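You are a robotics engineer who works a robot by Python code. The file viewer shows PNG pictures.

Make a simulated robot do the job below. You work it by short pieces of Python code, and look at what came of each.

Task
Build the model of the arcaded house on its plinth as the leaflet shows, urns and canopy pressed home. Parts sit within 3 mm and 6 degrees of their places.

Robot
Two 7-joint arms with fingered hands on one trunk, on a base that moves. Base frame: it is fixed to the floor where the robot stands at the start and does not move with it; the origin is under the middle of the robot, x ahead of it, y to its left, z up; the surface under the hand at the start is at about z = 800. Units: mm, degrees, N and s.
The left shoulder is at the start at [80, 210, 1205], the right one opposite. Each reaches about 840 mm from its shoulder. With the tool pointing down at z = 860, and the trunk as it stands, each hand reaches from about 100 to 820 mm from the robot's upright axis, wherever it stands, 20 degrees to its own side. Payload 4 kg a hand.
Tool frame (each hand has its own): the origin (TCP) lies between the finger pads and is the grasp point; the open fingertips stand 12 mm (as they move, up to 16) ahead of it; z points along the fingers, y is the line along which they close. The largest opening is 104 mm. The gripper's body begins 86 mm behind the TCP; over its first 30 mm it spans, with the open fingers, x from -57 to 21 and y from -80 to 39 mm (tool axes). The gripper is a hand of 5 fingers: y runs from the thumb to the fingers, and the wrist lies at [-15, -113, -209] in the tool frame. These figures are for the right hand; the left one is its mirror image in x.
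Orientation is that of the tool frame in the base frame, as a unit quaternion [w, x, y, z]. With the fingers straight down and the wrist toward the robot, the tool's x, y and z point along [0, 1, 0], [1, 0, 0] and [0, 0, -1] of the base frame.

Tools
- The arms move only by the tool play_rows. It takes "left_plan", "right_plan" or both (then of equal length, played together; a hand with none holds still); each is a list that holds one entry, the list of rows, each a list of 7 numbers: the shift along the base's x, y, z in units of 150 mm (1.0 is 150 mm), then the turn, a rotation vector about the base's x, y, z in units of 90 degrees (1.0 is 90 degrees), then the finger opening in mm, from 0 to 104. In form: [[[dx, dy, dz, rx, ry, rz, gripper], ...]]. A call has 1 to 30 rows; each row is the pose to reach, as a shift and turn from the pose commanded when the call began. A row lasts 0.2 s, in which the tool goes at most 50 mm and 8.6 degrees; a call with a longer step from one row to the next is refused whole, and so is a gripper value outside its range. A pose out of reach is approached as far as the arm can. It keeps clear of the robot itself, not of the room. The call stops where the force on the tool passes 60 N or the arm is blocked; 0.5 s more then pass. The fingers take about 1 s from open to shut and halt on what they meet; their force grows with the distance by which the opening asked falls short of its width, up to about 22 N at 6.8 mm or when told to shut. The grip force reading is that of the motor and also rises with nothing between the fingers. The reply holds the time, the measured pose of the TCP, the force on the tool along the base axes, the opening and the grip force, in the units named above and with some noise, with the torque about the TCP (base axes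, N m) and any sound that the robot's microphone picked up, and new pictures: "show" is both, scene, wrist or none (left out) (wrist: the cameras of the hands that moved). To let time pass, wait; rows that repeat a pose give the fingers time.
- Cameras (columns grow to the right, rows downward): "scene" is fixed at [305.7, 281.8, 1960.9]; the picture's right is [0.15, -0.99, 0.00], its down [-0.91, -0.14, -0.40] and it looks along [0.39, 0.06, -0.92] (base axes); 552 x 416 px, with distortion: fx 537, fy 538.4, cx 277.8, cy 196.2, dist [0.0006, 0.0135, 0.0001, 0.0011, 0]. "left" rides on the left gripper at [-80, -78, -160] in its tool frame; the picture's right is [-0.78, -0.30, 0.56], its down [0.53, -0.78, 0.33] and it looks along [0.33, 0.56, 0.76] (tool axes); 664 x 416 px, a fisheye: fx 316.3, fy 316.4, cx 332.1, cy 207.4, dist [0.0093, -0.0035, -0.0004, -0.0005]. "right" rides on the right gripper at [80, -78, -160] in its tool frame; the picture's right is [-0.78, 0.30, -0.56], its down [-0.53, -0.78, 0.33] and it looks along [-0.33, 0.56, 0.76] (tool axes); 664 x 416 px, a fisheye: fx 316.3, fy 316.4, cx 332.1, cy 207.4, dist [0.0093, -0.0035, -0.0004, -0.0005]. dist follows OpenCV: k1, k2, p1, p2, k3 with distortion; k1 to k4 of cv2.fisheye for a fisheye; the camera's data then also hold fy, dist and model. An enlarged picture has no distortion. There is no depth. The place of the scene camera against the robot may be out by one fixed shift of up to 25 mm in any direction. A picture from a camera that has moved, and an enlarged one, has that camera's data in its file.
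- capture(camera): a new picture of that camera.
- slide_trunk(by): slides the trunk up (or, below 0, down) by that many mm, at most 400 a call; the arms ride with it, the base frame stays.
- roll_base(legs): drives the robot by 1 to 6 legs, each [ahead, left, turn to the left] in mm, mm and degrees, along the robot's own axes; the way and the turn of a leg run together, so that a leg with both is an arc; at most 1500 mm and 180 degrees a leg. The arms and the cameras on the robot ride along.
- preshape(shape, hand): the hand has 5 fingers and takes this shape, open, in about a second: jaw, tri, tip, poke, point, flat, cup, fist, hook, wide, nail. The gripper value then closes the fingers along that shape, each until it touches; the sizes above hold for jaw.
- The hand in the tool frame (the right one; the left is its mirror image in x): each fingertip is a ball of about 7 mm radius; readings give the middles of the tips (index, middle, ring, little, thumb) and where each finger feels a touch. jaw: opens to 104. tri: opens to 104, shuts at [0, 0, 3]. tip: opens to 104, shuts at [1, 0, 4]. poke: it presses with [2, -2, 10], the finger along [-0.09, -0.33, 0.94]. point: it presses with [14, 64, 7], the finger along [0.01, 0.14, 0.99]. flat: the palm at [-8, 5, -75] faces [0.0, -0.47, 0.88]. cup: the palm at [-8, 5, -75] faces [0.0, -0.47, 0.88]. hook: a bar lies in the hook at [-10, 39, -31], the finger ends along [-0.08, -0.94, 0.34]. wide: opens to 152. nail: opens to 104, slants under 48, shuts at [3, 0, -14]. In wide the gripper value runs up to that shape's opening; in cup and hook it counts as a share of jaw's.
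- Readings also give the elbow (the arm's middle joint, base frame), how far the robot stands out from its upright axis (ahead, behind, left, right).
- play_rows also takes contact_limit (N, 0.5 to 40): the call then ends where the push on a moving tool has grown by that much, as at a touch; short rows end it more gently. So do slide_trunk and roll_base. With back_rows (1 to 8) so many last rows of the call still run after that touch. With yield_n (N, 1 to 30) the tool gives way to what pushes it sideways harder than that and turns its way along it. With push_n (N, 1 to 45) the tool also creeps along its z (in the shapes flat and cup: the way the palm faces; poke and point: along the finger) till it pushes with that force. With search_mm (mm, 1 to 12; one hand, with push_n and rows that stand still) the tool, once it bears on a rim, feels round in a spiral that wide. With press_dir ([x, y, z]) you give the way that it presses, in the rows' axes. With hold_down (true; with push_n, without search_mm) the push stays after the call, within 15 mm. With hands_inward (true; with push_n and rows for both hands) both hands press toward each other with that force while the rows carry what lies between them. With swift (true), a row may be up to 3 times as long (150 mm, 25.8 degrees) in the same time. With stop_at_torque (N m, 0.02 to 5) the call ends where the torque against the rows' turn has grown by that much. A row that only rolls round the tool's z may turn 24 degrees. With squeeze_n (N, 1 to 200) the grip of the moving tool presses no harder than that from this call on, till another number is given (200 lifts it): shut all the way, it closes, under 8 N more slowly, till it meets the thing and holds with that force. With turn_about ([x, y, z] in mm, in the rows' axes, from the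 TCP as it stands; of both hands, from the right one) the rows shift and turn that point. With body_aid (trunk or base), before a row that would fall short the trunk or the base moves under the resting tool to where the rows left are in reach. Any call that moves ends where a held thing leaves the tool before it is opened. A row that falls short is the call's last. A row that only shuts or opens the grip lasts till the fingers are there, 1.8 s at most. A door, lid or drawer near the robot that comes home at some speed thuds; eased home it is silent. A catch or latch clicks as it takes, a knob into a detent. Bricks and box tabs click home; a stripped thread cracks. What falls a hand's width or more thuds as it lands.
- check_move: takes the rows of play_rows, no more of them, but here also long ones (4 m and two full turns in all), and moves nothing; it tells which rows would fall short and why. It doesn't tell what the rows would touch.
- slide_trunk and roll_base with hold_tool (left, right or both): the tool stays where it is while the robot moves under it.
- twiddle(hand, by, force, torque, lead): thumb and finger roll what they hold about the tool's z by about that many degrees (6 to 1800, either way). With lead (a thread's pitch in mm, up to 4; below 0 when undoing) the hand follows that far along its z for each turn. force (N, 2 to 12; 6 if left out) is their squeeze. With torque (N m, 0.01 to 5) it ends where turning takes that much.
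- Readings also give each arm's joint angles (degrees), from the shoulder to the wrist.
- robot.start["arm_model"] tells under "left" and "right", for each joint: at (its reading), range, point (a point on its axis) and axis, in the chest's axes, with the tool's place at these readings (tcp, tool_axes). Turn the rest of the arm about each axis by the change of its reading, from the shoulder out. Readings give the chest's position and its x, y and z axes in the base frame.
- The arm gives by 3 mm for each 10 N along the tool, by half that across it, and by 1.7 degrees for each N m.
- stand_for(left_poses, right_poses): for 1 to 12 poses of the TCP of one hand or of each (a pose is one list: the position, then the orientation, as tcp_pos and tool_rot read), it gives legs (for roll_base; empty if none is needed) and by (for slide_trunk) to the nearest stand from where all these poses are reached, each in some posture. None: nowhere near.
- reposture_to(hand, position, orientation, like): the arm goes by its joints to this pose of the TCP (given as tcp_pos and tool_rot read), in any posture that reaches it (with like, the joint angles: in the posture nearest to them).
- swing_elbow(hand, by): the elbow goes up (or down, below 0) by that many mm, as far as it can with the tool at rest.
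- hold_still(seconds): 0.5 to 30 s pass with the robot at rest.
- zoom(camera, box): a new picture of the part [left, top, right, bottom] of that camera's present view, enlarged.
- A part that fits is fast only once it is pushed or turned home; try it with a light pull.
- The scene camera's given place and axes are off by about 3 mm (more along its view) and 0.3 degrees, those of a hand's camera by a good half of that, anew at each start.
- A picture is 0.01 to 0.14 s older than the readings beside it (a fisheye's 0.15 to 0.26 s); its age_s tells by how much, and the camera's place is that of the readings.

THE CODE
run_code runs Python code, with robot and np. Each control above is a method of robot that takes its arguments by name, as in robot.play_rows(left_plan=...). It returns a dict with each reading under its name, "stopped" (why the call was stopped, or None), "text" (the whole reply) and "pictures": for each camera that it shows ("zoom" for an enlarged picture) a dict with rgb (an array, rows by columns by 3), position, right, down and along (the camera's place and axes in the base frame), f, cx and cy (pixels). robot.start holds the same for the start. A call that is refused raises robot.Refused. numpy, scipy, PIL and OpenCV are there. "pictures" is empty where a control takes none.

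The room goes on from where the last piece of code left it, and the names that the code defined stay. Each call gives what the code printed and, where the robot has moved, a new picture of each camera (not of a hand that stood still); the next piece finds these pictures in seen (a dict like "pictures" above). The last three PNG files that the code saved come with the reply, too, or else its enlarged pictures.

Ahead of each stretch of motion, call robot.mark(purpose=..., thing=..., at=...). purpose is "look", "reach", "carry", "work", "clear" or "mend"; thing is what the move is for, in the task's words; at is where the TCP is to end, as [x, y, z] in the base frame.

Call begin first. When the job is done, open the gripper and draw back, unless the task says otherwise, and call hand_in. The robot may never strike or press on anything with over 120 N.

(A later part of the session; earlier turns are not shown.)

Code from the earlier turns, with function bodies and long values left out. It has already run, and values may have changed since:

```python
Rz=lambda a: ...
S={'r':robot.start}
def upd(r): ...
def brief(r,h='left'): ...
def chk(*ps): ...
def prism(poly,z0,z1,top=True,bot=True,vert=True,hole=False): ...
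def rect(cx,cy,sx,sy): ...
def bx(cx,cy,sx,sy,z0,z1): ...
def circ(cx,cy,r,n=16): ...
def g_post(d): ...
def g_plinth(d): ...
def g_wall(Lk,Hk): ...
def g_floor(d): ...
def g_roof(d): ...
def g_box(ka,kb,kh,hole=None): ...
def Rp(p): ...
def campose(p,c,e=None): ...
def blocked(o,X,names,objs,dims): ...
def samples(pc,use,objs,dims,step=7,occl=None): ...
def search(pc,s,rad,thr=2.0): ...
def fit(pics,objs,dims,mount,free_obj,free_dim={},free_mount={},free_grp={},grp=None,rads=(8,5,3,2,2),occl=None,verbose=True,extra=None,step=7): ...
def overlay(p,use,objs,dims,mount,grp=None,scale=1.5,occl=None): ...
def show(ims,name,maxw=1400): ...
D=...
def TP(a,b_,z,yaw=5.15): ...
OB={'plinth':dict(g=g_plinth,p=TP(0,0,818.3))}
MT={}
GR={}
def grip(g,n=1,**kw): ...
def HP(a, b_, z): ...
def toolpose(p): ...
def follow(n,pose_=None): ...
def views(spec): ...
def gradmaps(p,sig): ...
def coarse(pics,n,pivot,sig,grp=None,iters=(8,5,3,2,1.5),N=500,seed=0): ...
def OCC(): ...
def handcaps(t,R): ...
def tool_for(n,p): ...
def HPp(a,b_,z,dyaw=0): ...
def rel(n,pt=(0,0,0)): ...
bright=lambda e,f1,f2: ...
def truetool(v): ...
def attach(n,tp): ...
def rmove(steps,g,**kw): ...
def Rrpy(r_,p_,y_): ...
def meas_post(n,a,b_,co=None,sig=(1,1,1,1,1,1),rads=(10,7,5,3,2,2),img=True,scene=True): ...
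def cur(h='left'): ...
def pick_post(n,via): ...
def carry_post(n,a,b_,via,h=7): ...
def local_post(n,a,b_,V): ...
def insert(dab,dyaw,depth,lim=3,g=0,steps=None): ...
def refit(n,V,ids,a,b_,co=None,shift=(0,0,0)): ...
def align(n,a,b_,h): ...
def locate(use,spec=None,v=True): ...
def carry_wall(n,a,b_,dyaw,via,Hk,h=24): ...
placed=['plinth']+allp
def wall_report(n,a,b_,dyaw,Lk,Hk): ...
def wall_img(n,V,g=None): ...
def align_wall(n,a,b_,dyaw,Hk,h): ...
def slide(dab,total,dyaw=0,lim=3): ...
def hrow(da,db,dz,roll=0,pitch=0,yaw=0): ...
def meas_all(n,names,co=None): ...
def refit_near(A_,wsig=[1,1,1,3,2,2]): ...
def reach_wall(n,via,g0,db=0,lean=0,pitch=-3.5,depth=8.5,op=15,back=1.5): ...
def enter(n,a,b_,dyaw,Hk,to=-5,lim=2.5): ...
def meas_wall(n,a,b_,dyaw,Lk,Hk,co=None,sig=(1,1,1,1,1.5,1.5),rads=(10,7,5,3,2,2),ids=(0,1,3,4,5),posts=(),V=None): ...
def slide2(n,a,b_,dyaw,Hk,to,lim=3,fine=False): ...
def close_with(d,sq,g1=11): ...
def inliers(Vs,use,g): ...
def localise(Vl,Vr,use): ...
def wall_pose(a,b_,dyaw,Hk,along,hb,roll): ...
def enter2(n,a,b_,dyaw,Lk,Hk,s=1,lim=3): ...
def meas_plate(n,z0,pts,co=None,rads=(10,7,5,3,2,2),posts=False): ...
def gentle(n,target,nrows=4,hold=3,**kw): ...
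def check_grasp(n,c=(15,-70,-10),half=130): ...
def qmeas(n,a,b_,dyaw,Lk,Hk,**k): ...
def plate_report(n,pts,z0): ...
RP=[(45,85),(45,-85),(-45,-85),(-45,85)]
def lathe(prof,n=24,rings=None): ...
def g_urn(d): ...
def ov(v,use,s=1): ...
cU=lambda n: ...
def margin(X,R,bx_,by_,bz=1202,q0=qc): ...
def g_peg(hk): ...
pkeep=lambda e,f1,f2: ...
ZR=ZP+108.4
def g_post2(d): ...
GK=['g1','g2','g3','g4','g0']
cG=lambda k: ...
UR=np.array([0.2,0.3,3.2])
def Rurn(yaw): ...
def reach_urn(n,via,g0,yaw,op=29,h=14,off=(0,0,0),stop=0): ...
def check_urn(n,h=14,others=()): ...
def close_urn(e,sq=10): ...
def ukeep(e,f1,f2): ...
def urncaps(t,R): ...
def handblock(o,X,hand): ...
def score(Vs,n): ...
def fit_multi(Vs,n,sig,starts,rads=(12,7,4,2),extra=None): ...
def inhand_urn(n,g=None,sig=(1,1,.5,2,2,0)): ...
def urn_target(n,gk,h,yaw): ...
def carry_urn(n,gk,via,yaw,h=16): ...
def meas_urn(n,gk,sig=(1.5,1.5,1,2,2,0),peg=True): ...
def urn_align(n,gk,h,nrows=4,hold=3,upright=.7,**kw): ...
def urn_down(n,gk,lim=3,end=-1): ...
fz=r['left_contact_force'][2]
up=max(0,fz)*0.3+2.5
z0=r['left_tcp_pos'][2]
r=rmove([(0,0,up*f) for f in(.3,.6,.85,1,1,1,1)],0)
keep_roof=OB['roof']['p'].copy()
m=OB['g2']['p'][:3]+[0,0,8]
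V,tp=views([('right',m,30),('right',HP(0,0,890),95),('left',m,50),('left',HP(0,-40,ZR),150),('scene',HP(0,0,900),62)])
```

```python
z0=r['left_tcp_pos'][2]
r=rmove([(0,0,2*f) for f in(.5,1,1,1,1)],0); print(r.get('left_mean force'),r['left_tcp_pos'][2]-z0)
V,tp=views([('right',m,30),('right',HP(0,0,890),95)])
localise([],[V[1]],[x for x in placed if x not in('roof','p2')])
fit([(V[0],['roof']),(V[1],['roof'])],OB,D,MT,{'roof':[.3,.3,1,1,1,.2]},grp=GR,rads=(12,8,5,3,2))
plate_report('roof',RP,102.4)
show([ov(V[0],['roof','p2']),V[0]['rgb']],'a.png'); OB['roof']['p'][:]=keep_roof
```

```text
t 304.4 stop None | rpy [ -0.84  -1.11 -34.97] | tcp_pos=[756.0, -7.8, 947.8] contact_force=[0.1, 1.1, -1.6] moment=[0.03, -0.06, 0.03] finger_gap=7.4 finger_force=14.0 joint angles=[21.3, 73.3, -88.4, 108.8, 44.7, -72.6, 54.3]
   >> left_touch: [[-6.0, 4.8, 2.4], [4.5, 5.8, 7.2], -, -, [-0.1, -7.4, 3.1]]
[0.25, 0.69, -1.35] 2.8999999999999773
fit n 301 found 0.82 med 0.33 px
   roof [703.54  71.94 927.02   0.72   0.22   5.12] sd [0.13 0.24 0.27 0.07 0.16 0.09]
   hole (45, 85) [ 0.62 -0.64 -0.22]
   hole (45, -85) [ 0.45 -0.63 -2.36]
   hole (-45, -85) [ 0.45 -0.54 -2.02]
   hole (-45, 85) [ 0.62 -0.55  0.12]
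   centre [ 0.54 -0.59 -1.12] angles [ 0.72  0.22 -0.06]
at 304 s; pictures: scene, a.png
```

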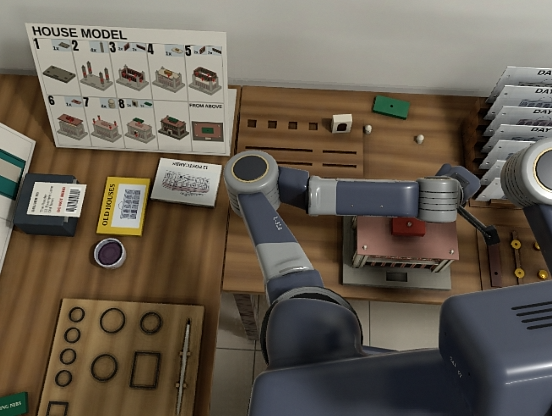

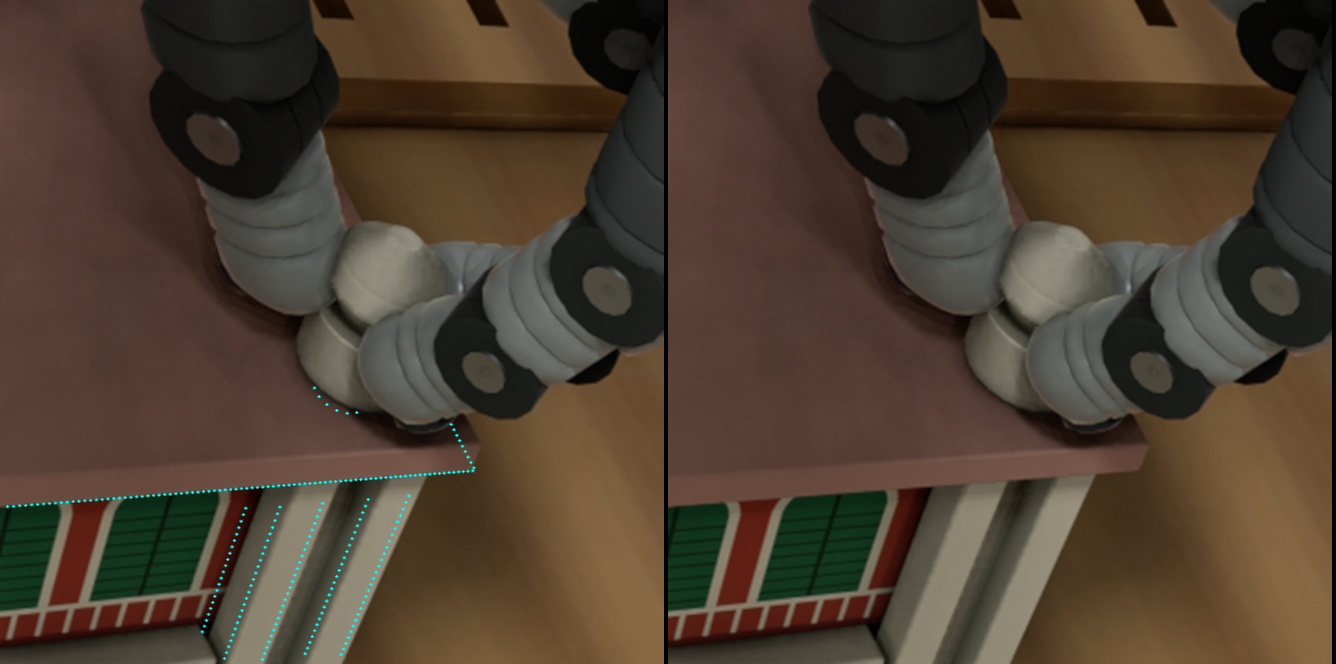

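```python
r=rmove([(0,0.3,-z) for z in(1,2,3,4,5,6)],0,contact_limit=3.5)
def release_urn(n,gk):
    robot.mark(purpose='clear',thing='urn',at=list(cur()[0]+[0,0,45])); grip(29)
    OB[n]['p'][:]=np.r_[OB[gk]['p'][:3],0,0,0]; placed.append(n); GK.remove(gk)
release_urn('u3','g2')
t,R=cur()
r=reach_urn('u2',[(t+[0,0,22],R,29),(t+[6,0,45],R,29),(np.array([900,20,975.]),None,29)],29,-35)
e,V=check_urn('u2',others=('canopy',))
```

```text
t 306.1 stop stopped in row 6 (left hand): the force on the tool changed by as much as was asked; the commanded pose now lies on the row's line, as far along as the tool got | rpy [ -0.84  -1.11 -34.97] | tcp_pos=[756.5, -8.0, 944.9] contact_force=[1.0, 0.7, 1.7] moment=[0.0, -0.04, -0.01] finger_gap=6.9 finger_force=14.2 joint angles=[21.4, 72.9, -88.6, 108.6, 44.4, -72.4, 54.3]
   >> left_touch: [[-6.0, 5.2, 2.2], [6.6, 6.6, 6.7], -, -, [-0.3, -6.8, 2.6]]
t 307.6 stop None | rpy [ -0.89  -0.96 -34.97] | tcp_pos=[755.3, -7.0, 944.9] contact_force=[0.2, 0.5, 0.1] moment=[0.01, -0.01, 0.0] finger_gap=31.1 finger_force=0.0 joint angles=[21.5, 72.9, -88.7, 108.8, 44.4, -72.5, 54.4]
   tips [-8.9, 20.7, 3.6] [-0.2, -22.3, 2.6]
t 310.6 stop None | rpy [  0.06  -2.62 -35.08] | tcp_pos=[983.9, 31.7, 813.1] contact_force=[0.5, -0.4, 0.8] moment=[-0.03, 0.0, -0.03] finger_gap=31.1 finger_force=0.0 joint angles=[9.6, 64.1, -81.5, 47.9, 61.3, -39.2, 5.7]
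grp [-0.54 -1.88  1.38  0.02  0.   -0.01] needed shift [-0.76 -0.15  2.8 ] in tool [-0.57 -0.41 -2.82]
at 311 s; pictures: scene, left, a.png
```

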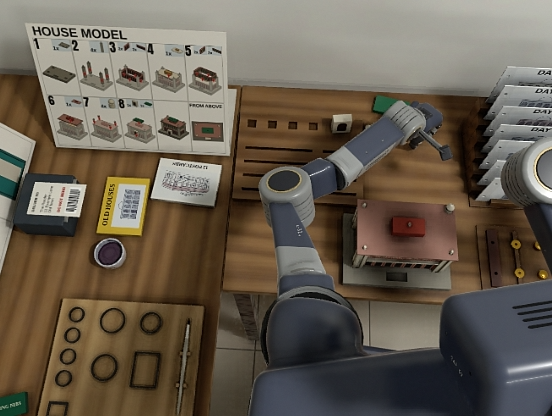

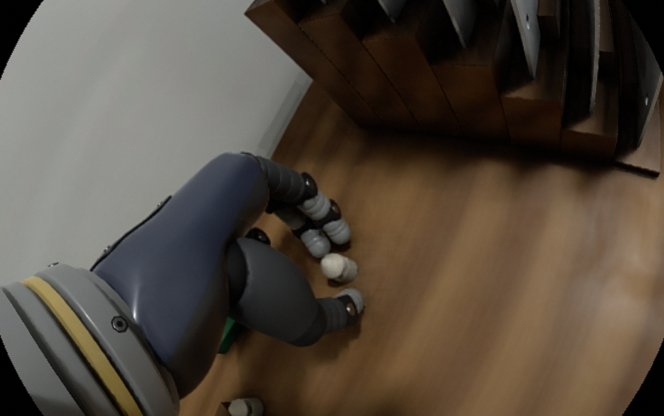

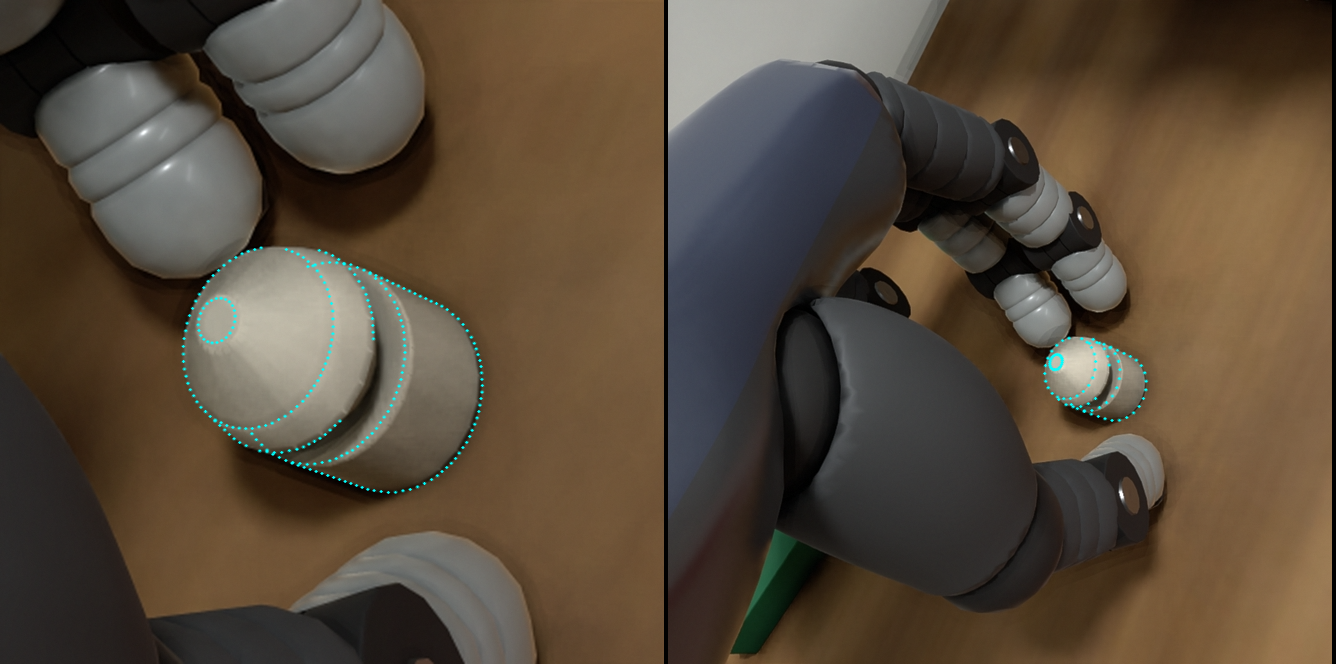

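```python
gprev=GR[V[0]['grp']].copy()
r=close_urn(e*[.8,.8,1],sq=10)
V=inhand_urn('u2',gprev)
```

```text
t 312.6 stop None | rpy [  0.06  -2.62 -35.08] | tcp_pos=[983.2, 32.5, 815.5] contact_force=[0.2, -0.2, 0.2] moment=[0.02, 0.01, 0.02] finger_gap=9.5 finger_force=6.8 joint angles=[10.0, 65.3, -83.4, 48.7, 62.5, -39.1, 6.8]
   >> left_touch: [[-4.4, 5.0, 4.0], [6.1, 5.4, 1.3], -, -, [-0.5, -7.8, 3.2]]
[[-8.9, 7.7, 4.7], [8.1, 9.5, 2.8], [24.3, -6.4, -58.9], [35.9, -8.2, -64.7], [0.1, -14.2, 2.7]]
(np.float64(53.977191236205854), 133)
neck in tool [ 0.42 -1.71  3.25] tilt [ 0.12 -0.64] pos [984.24  32.49 800.88]
at 313 s; pictures: scene, left, a.png
```

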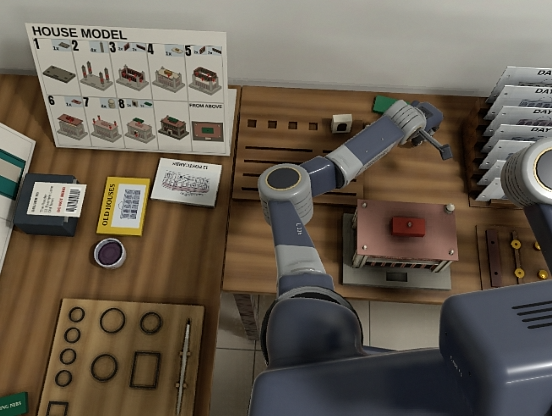

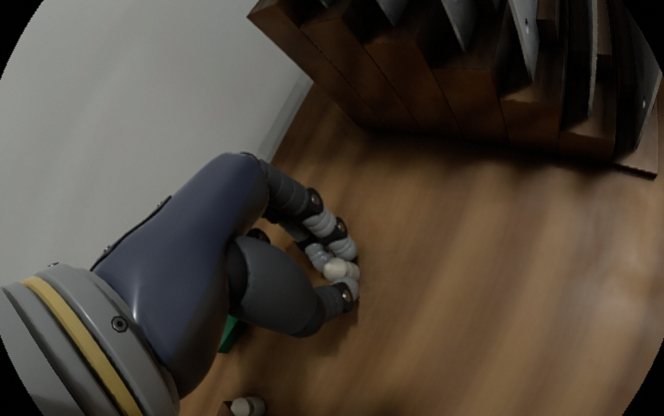

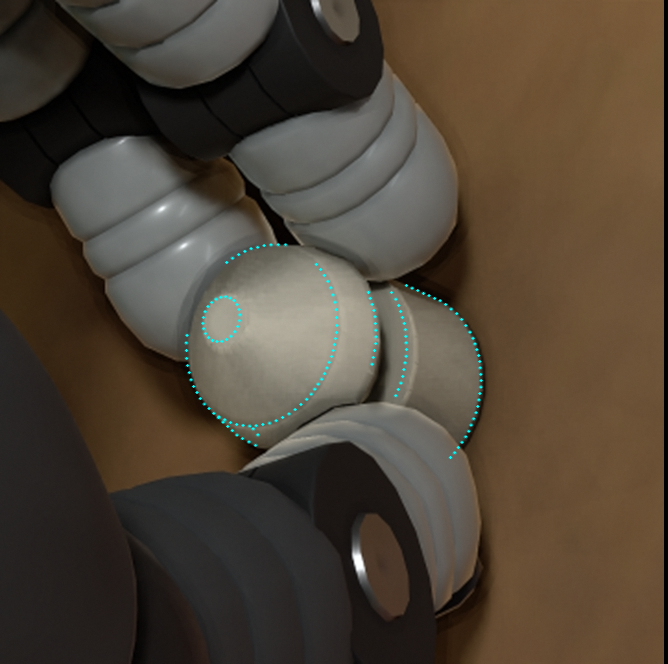

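```python
r=carry_urn('u2','g3',[([950,27,945],.3),([860,15,992],.6),([715,-10,990],1)],-35,h=15)
V=meas_urn('u2','g3')
```

```text
t 316.1 stop None | rpy [ -0.39  -1.99 -34.91] | tcp_pos=[666.4, -19.2, 960.1] contact_force=[-0.5, 0.5, -0.6] moment=[-0.04, 0.0, 0.0] finger_gap=5.7 finger_force=7.2 joint angles=[14.1, 73.9, -90.6, 123.0, 38.9, -85.7, 71.7]
   >> left_touch: [[-4.3, 3.9, 1.0], [5.4, 6.1, 3.9], -, -, [0.5, -7.4, 2.9]]
score (np.float64(56.62111970767894), 144) urn base - peg foot [ 0.23 -2.9  15.07] tilt [-1.54  0.23] | peg [-45.   -85.38 108.4 ] | neck in tool [ 0.49 -0.79  3.63] grp [-0.31 -0.72  0.37  0.2   0.13 -0.03] [-0.68  1.46  0.13 -0.05 -0.01  0.03]
at 316 s; pictures: scene, left, a.png
```

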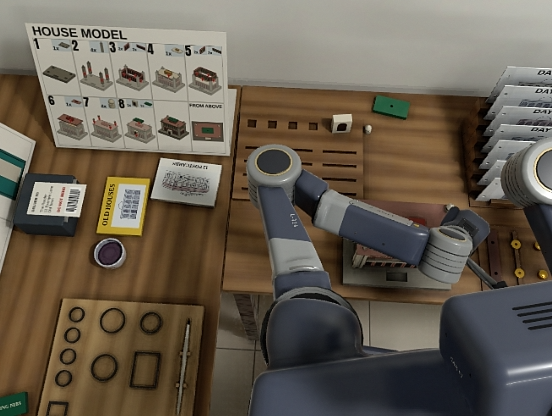

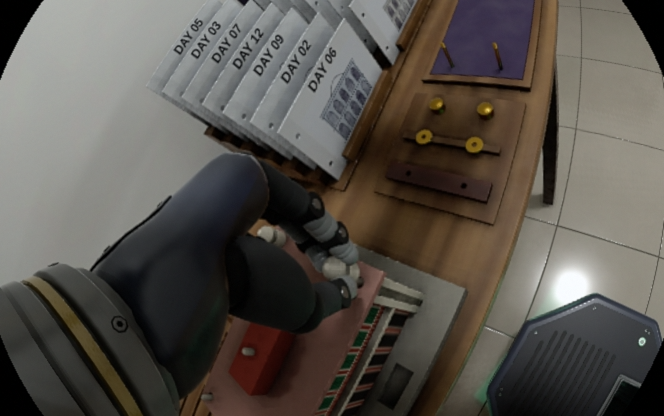

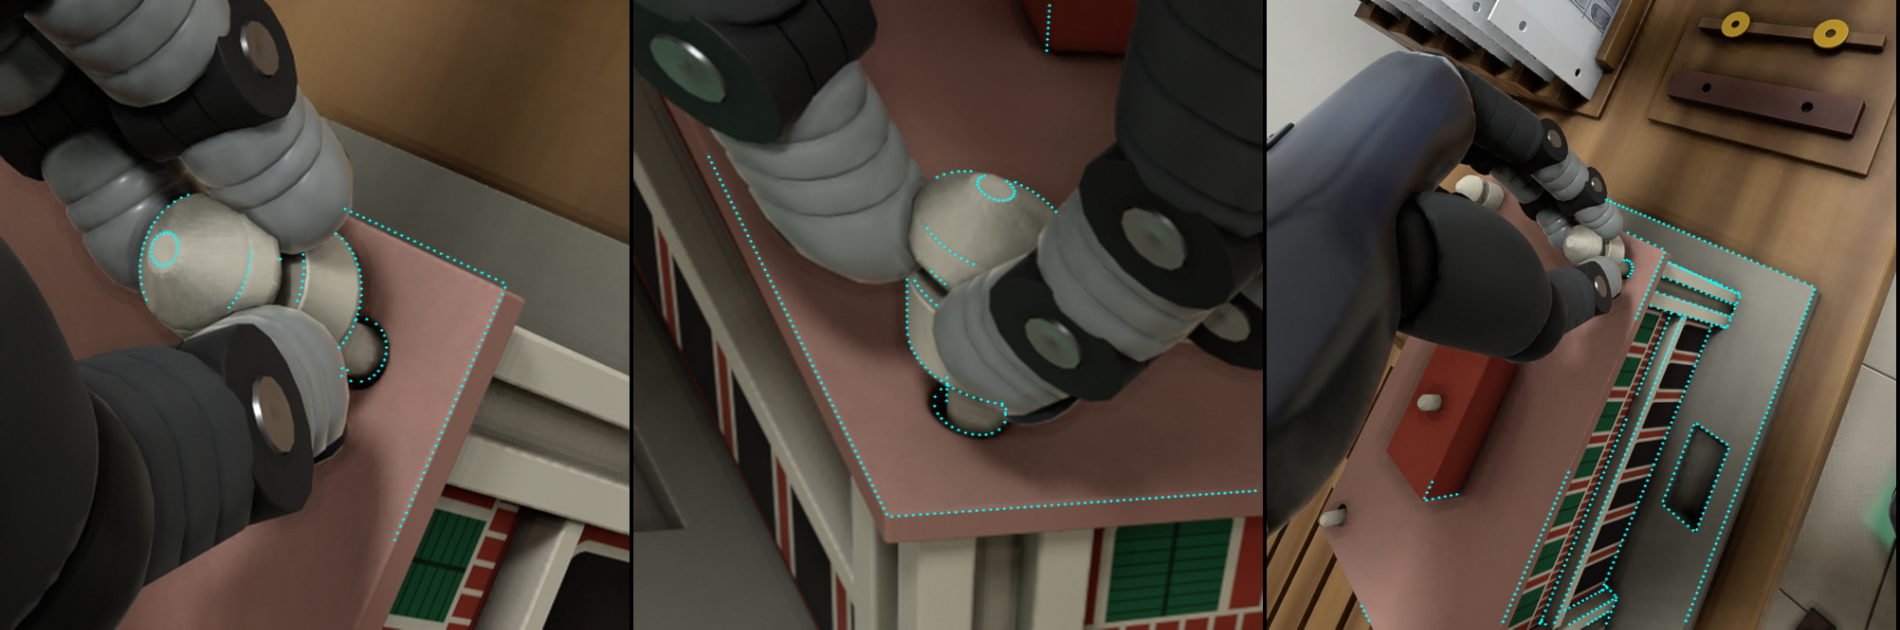

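```python
r=urn_align('u2','g3',12.2)
V=meas_urn('u2','g3')
```

```text
corr [-0.28  2.57 -2.88  1.08 -0.16  0.  ]
t 317.8 stop None | rpy [  0.54  -1.45 -34.83] | tcp_pos=[665.9, -17.1, 958.2] contact_force=[-0.6, 0.0, -1.2] moment=[0.03, 0.01, 0.01] finger_gap=5.7 finger_force=6.5 joint angles=[13.9, 73.9, -91.0, 122.7, 38.9, -86.1, 71.5]
   >> left_touch: [[-4.4, 4.1, 1.7], [5.8, 6.1, 3.7], -, -, [1.7, -7.0, 2.9]]
score (np.float64(61.811769617943995), 144) urn base - peg foot [ 0.77 -0.77 12.4 ] tilt [-0.81  0.02] | peg [-44.87 -85.12 108.4 ] | neck in tool [ 0.37 -0.86  3.61] grp [ 0.29 -0.56  0.42  0.19  0.09 -0.14] [-0.65  1.62  0.14 -0.05 -0.01  0.03]
at 318 s; pictures: scene, a.png
```

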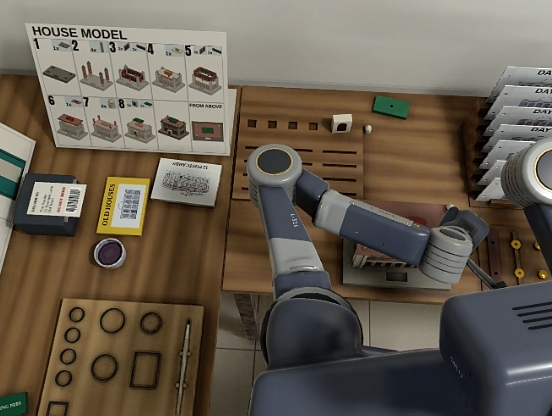

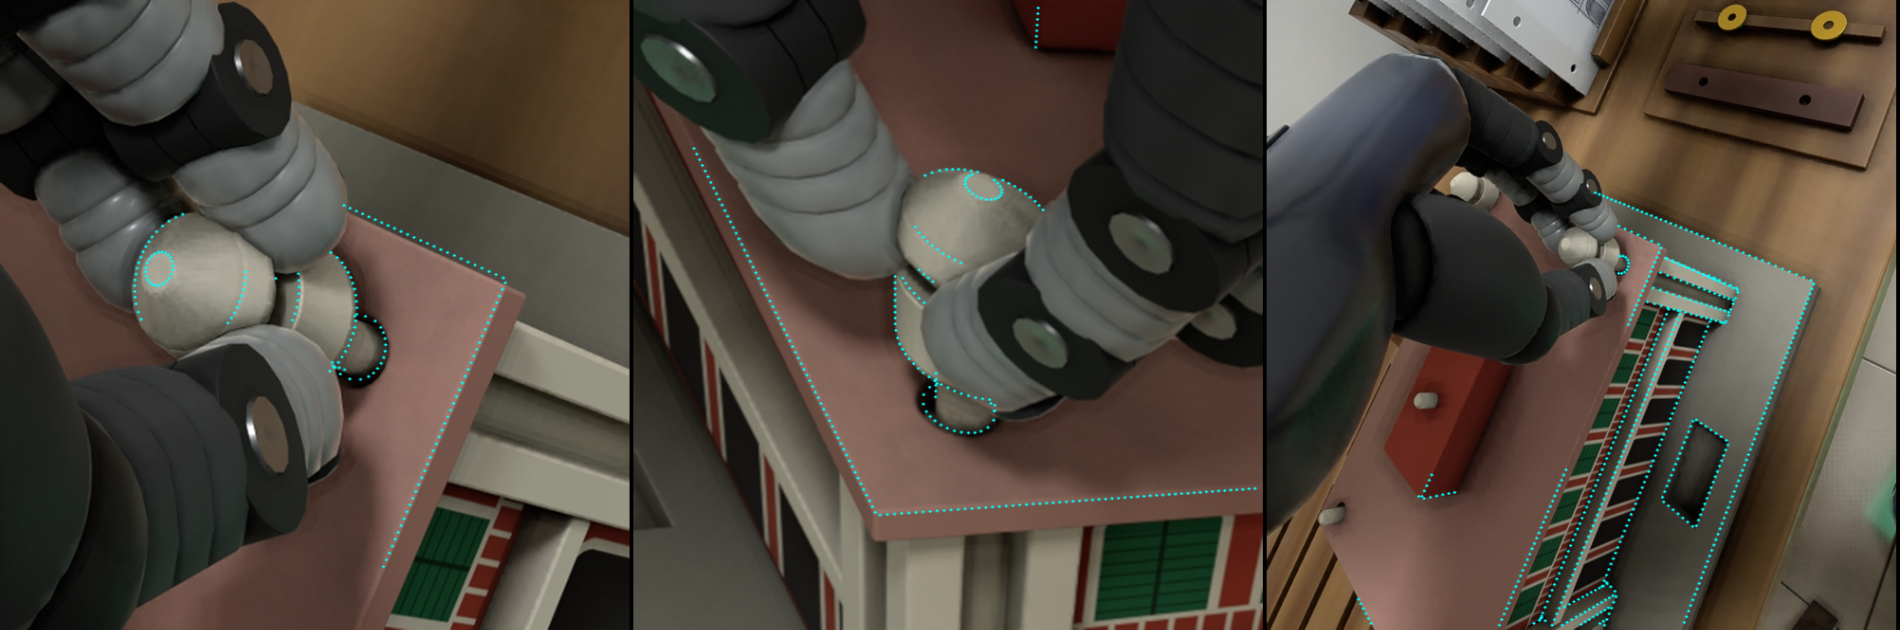

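```python
r=urn_down('u2','g3',end=-2.5)
V=meas_urn('u2','g3',peg=False)
```

```text
t 321.5 stop stopped in row 14 (left hand): the force on the tool changed by as much as was asked; the commanded pose now lies on the row's line, as far along as the tool got | rpy [  0.49  -1.55 -34.98] | tcp_pos=[664.7, -15.7, 945.7] contact_force=[-0.6, 0.8, 1.5] moment=[0.01, 0.03, 0.02] finger_gap=7.3 finger_force=9.2 joint angles=[14.6, 72.9, -94.1, 122.5, 36.4, -84.3, 72.4]
   >> left_touch: [[-6.1, 4.6, 1.0], [7.3, 5.5, 5.1], -, -, [-0.5, -7.0, 3.5]]
   >> heard: snap
went down 12.474891194552924
['heard: snap']
score (np.float64(55.70324543073244), 145) urn base - peg foot [ 0.21  0.19 -0.29] tilt [ 0.68 -0.43] | peg [-44.87 -85.12 108.4 ] | neck in tool [ 0.39 -0.24  2.97] grp [ 0.03 -1.08  0.99  0.18  0.03 -0.02] [-0.87  1.73  0.08 -0.05  0.01  0.05]
at 321 s; pictures: scene, left, a.png
```

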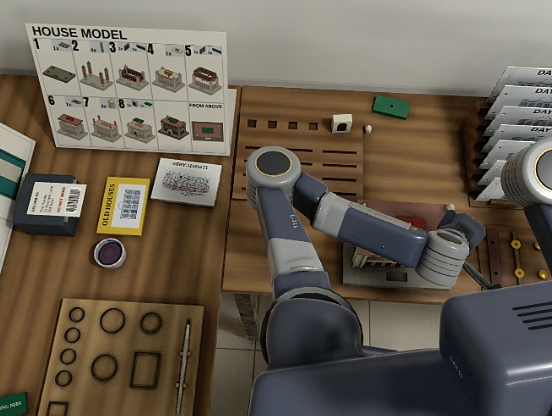

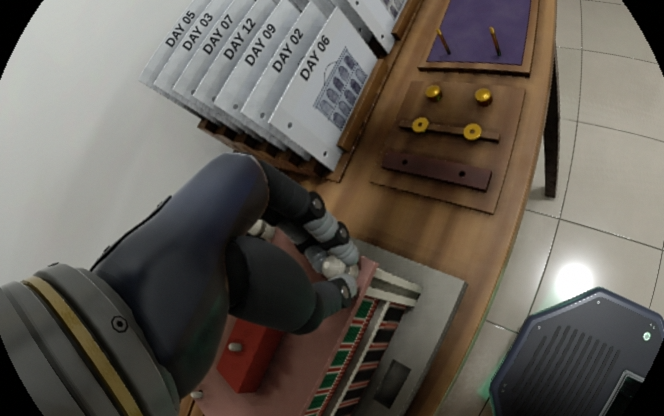

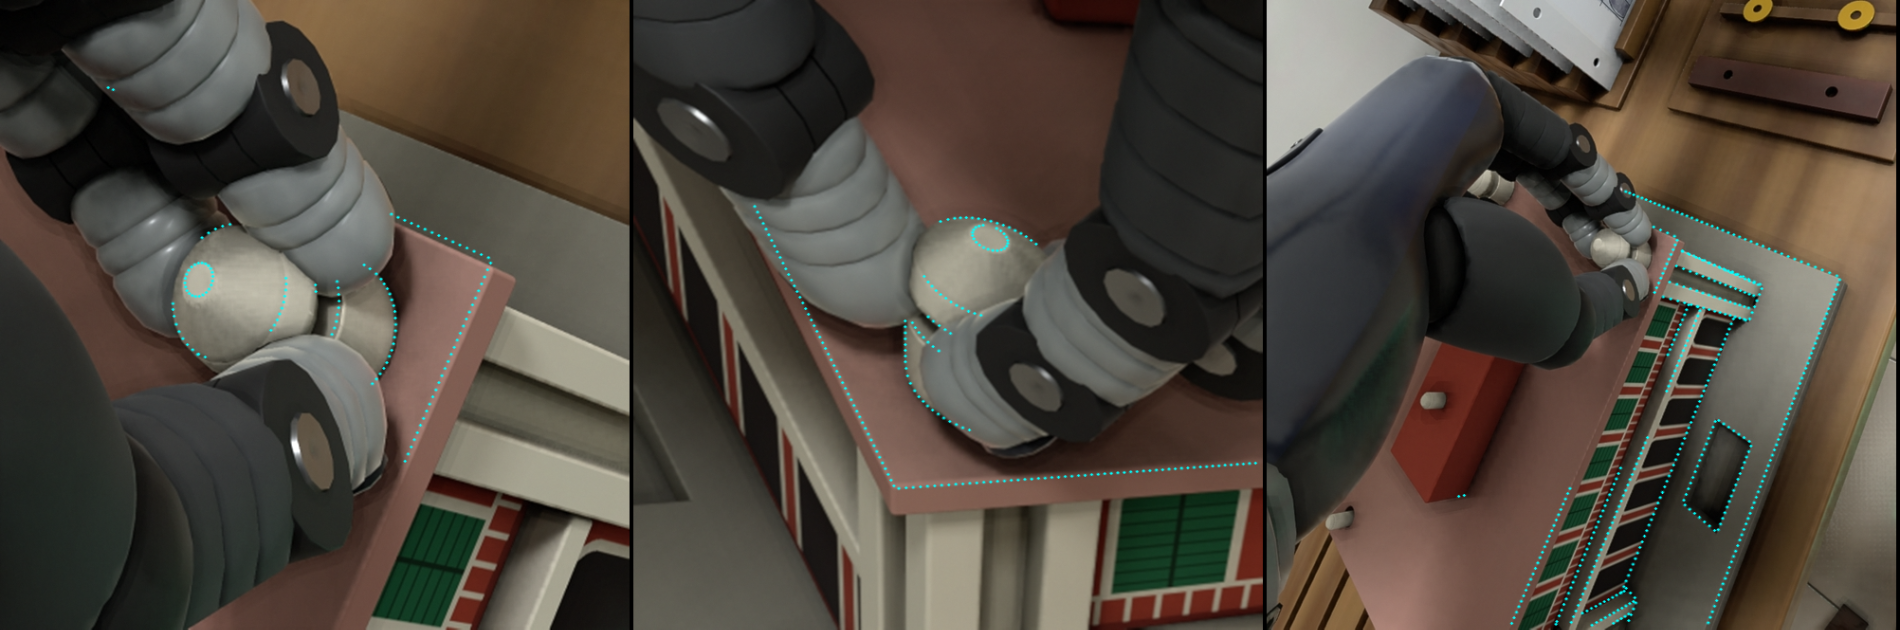

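```python
def press_urn():
    t=cur()[0]; robot.mark(purpose='work',thing='press the urn home',at=list(t-[0,0,1]))
    r=upd(robot.play_rows(left_plan=[[[0,0,0,0,0,0,0]]*4],push_n=8,press_dir=[0,0,-1],squeeze_n=14)); brief(r); return r
r=press_urn()
r=rmove([(0,0,2),(0,0,4)],0)
release_urn('u2','g3')
LEAN=[9]
def Rurn(yaw): return Rz(yaw)@Rrpy(LEAN[0],-2.5,0)
t,R=cur()
r=reach_urn('u1',[(t+[0,0,22],R,29),(t+[4,2,50],R,29),(np.array([780,50,1000.]),Rz(-22)@Rrpy(4,-2.5,0),28),(np.array([940,132,960.]),None,27)],29,-8,op=27,off=np.array([0,-.7,0]),stop=1)
def hover_check(n,others):
    V,tp=views([('left',OB[n]['p'][:3]+[0,0,13],42),('left',OB[n]['p'][:3]+[20,-10,13],130),('right',OB[n]['p'][:3]+[0,20,40],34),('scene',OB[n]['p'][:3]+[0,20,30],30)])
    g=V[0]['grp']; best=None
    for d in [(0,0,0),(2,0,0),(-2,0,0),(0,2,0),(0,-2,0)]:
        GR[g]=np.r_[d,0,0,0.].astype(float)
        fit([(V[0],[n]),(V[1],list(others))],OB,D,MT,{},free_grp={g:[2.5,2.5,2.5,.1,.1,.1]},grp=GR,rads=(20,12,6,3),verbose=False,step=9)
        sc=inliers([V[0]],[n],GR[g])+inliers([V[1]],list(others),GR[g])
        if best is None or sc>best[0]*1.02: best=(sc,GR[g].copy())
    GR[g]=best[1]; S['tp']=truetool(V[0]); S['tpt']=S['r']['time']; t,R=S['tp']
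    e=OB[n]['p'][:3]+[0,0,14]-(t+R@UR); print('grp',GR[g],'needed shift',e)
    show([ov(V[0],[n]),ov(V[1],[n]+list(others)),V[2]['rgb']],'a.png',1900); return e,V
e,V=hover_check('u1',('canopy','porch'))
```

```text
t 322.4 stop None | rpy [  0.38  -1.75 -35.08] | tcp_pos=[665.7, -16.6, 944.4] contact_force=[0.9, 0.8, 7.9] moment=[-0.02, -0.06, 0.03] finger_gap=5.8 finger_force=14.0 joint angles=[14.8, 72.7, -94.3, 122.4, 35.9, -84.0, 72.3]
   >> left_touch: [[-6.6, 4.0, 6.2], [5.7, 5.4, 6.7], -, -, [0.1, -6.6, 3.8]]
t 323.2 stop None | rpy [  0.49  -1.55 -34.98] | tcp_pos=[665.8, -14.3, 945.4] contact_force=[0.0, -0.1, -0.5] moment=[0.01, -0.01, 0.04] finger_gap=5.3 finger_force=10.1 joint angles=[14.8, 72.8, -93.9, 122.5, 36.5, -84.3, 72.1]
   >> left_touch: [[-5.2, 5.5, 4.5], [4.5, 7.4, 7.6], -, -, [0.3, -7.4, 2.9]]
t 324.7 stop None | rpy [  0.49  -1.55 -34.98] | tcp_pos=[665.6, -14.4, 945.6] contact_force=[-0.7, 0.2, 0.3] moment=[-0.01, -0.02, -0.01] finger_gap=30.5 finger_force=0.2 joint angles=[14.8, 72.8, -93.9, 122.5, 36.4, -84.3, 72.2]
   tips [-9.3, 21.3, 4.3] [0.2, -23.5, 3.3]
t 328.5 stop None | rpy [ 9.38 -2.49 -8.43] | tcp_pos=[992.7, 152.1, 847.3] contact_force=[-0.6, -0.2, -0.3] moment=[-0.03, 0.01, -0.04] finger_gap=29.5 finger_force=0.1 joint angles=[21.0, 69.9, -91.3, 62.6, 37.3, -54.8, 46.3]
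grp [-0.48 -2.44  0.62 -0.01  0.02  0.01] needed shift [ -2.61   2.12 -29.77]
at 329 s; pictures: scene, left, a.png
```

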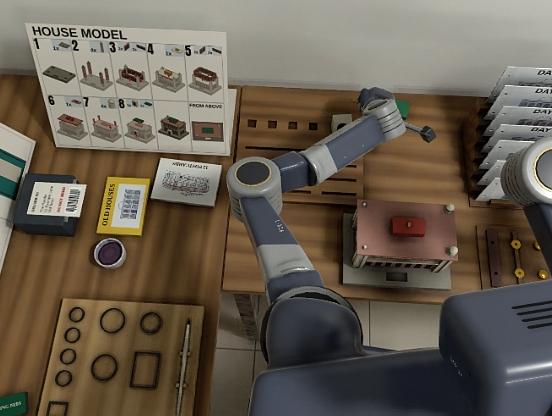

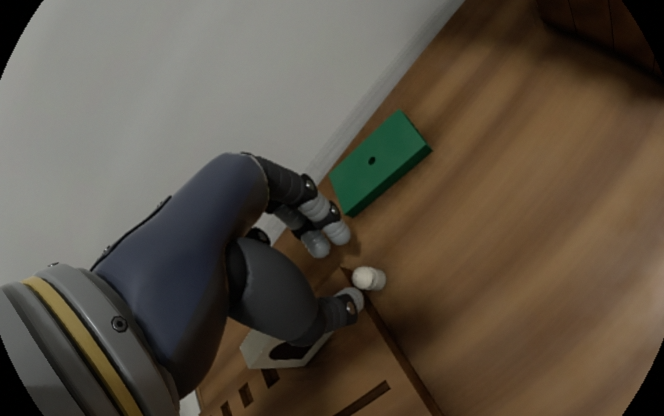

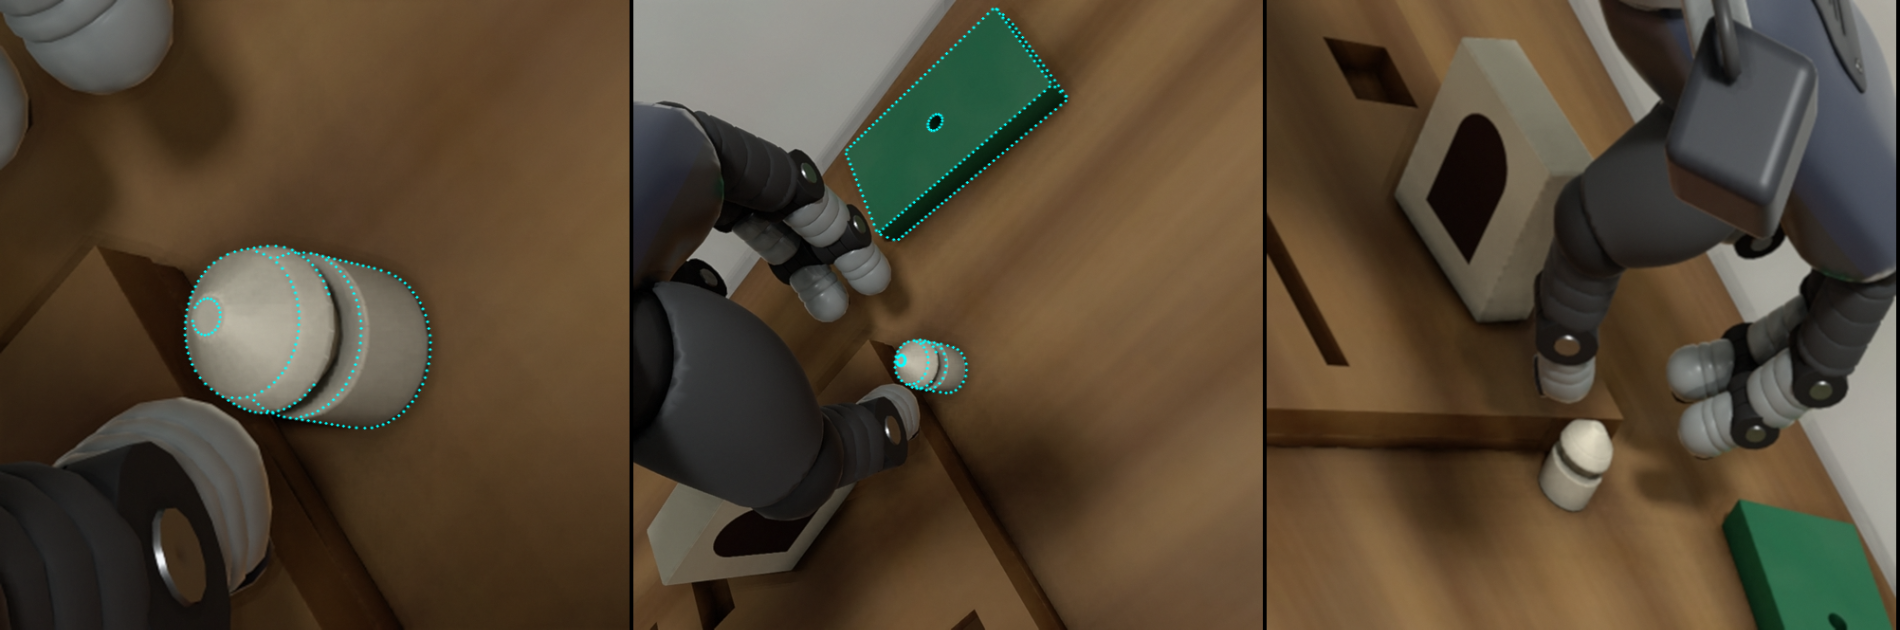

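```python
d=np.array([e[0]*.85,e[1]-.8,0]); H=-e[2]
rows=[list(d*f-[0,0,z]) for f,z in[(.5,3),(1,8),(1,13),(1,18),(1,23),(1,27),(1,H),(1,H),(1,H)]]
r=rmove(rows,27,contact_limit=2.5)
e,V=check_urn('u1',others=('canopy','porch'))
```

```text
t 330.5 stop None | rpy [ 9.38 -2.49 -8.43] | tcp_pos=[991.3, 155.2, 816.9] contact_force=[-0.4, -0.1, 0.4] moment=[0.01, -0.03, 0.02] finger_gap=29.5 finger_force=0.0 joint angles=[20.3, 66.5, -92.0, 59.7, 34.3, -51.6, 47.2]
grp [-0.16 -1.22  1.25  0.03  0.    0.05] needed shift [0.13 0.85 1.2 ] in tool [ 1.04  0.06 -1.04]
at 331 s; pictures: scene, left, a.png
```

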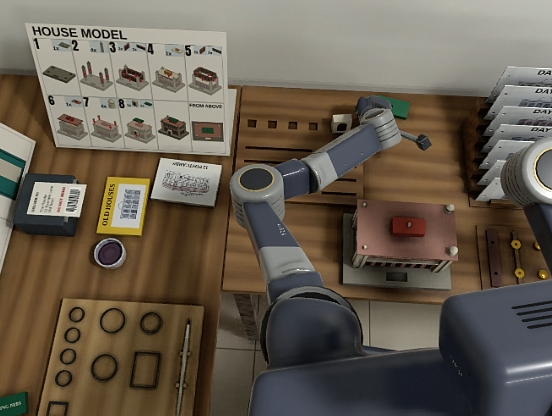

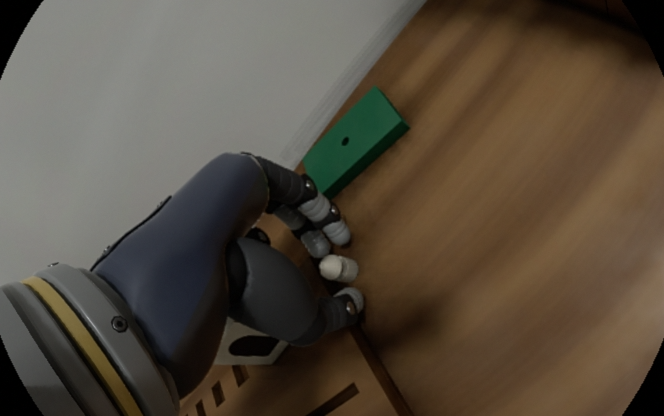

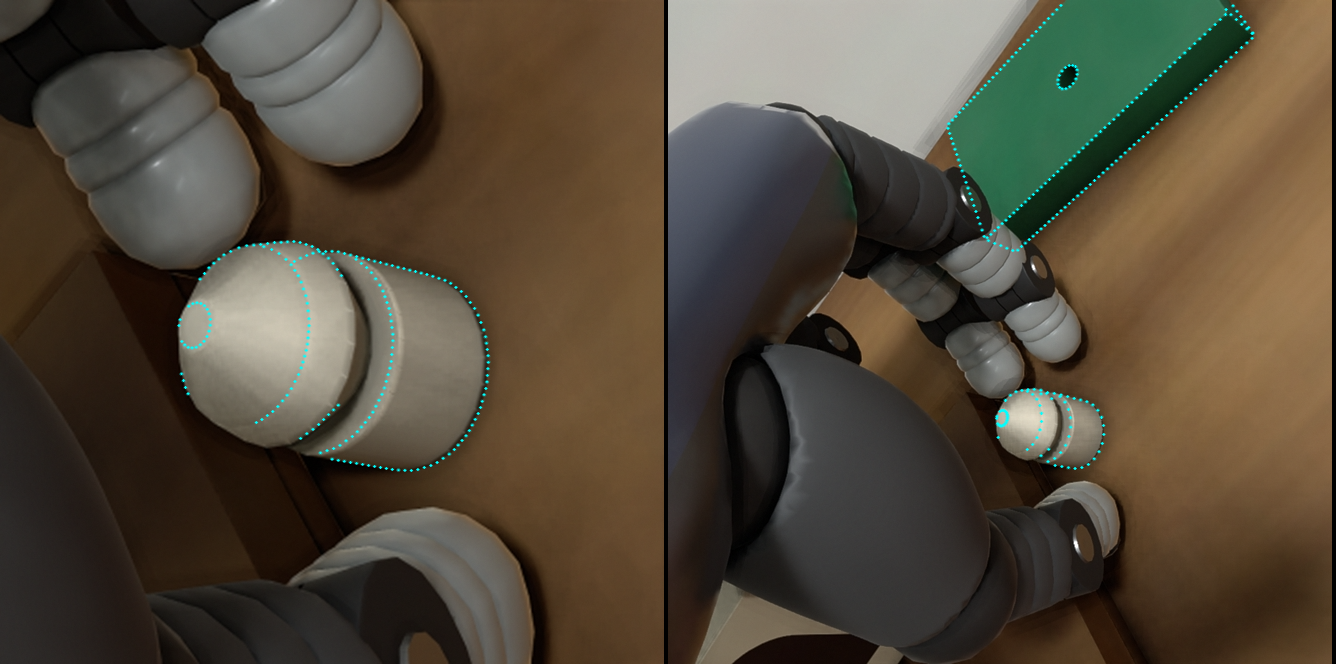

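```python
gprev=GR[V[0]['grp']].copy()
r=close_urn(np.array([0,0.2,0.6]),sq=10)
V=inhand_urn('u1',gprev,sig=(1,1,.5,4,4,0))
```

```text
t 332.6 stop None | rpy [ 9.38 -2.49 -8.43] | tcp_pos=[990.1, 155.3, 818.9] contact_force=[0.5, 0.2, 0.4] moment=[0.01, 0.03, 0.01] finger_gap=13.0 finger_force=9.8 joint angles=[20.7, 66.6, -92.0, 60.3, 34.3, -51.9, 47.3]
   >> left_touch: [[-4.2, 9.2, 4.2], [5.2, 10.0, 2.0], -, -, [0.3, -4.6, 1.7]]
[[-7.7, 12.7, 3.4], [9.2, 14.1, 3.4], [25.3, -6.7, -57.4], [35.7, -8.6, -64.0], [-1.3, -10.5, 2.3]]
(np.float64(46.44312427665123), 103)
neck in tool [-0.63  0.78  3.09] tilt [0.21 0.13] pos [993.96 153.5  799.45]
at 333 s; pictures: scene, left, a.png
```

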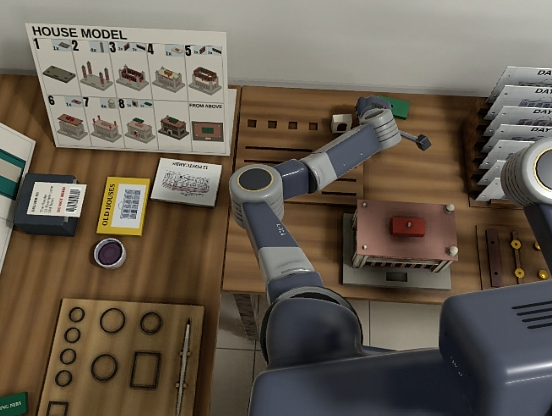

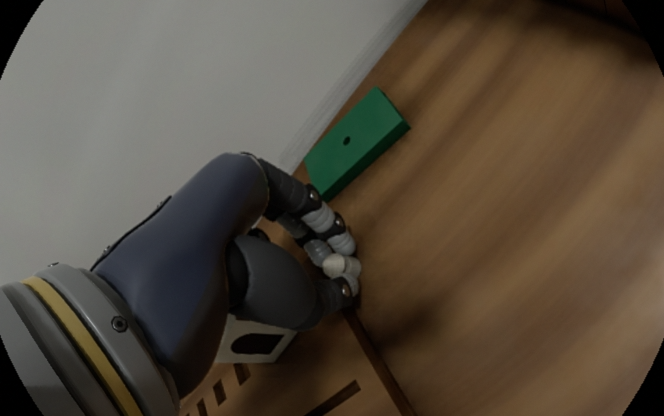

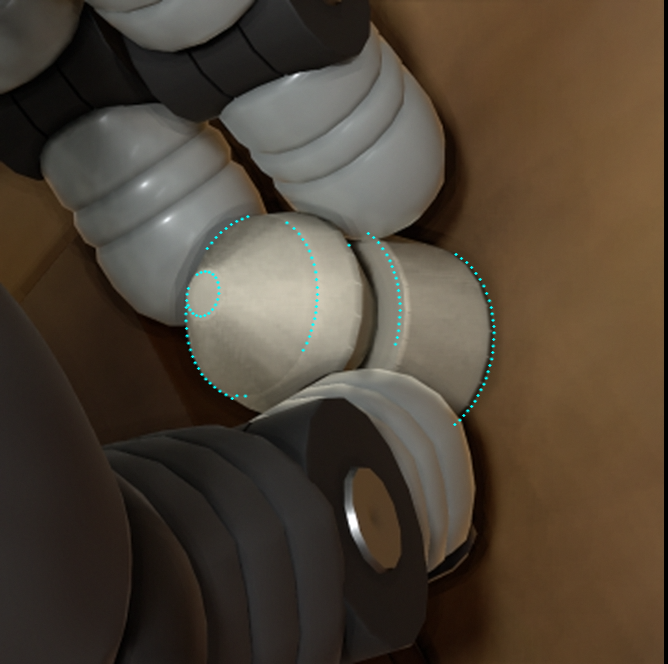

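```python
r=carry_urn('u1','g1',[([965,152,935],.3),([860,156,985],.8)],-10,h=15)
V=meas_urn('u1','g1',sig=(1.5,1.5,1,3,3,0))
```

```text
t 335.8 stop None | rpy [ 8.86 -2.66 -9.89] | tcp_pos=[739.1, 163.9, 959.9] contact_force=[0.3, 0.0, -0.4] moment=[-0.01, 0.05, 0.0] finger_gap=12.4 finger_force=10.0 joint angles=[43.9, 75.8, -94.2, 128.8, 36.0, -91.5, 69.3]
   >> left_touch: [[-4.9, 7.4, 2.8], [6.5, 9.1, 2.6], -, -, [0.3, -4.2, 2.4]]
score (np.float64(50.064208500923954), 107) urn base - peg foot [ 0.83  2.14 16.41] tilt [3.07 2.5 ] | peg [ 45.24  85.4  108.4 ] | neck in tool [-0.02  2.32  2.76] grp [-0.1  -0.57  1.16 -0.04 -0.07  0.05] [-0.55  1.92 -0.15 -0.06 -0.01  0.1 ]
at 336 s; pictures: scene, left, a.png
```

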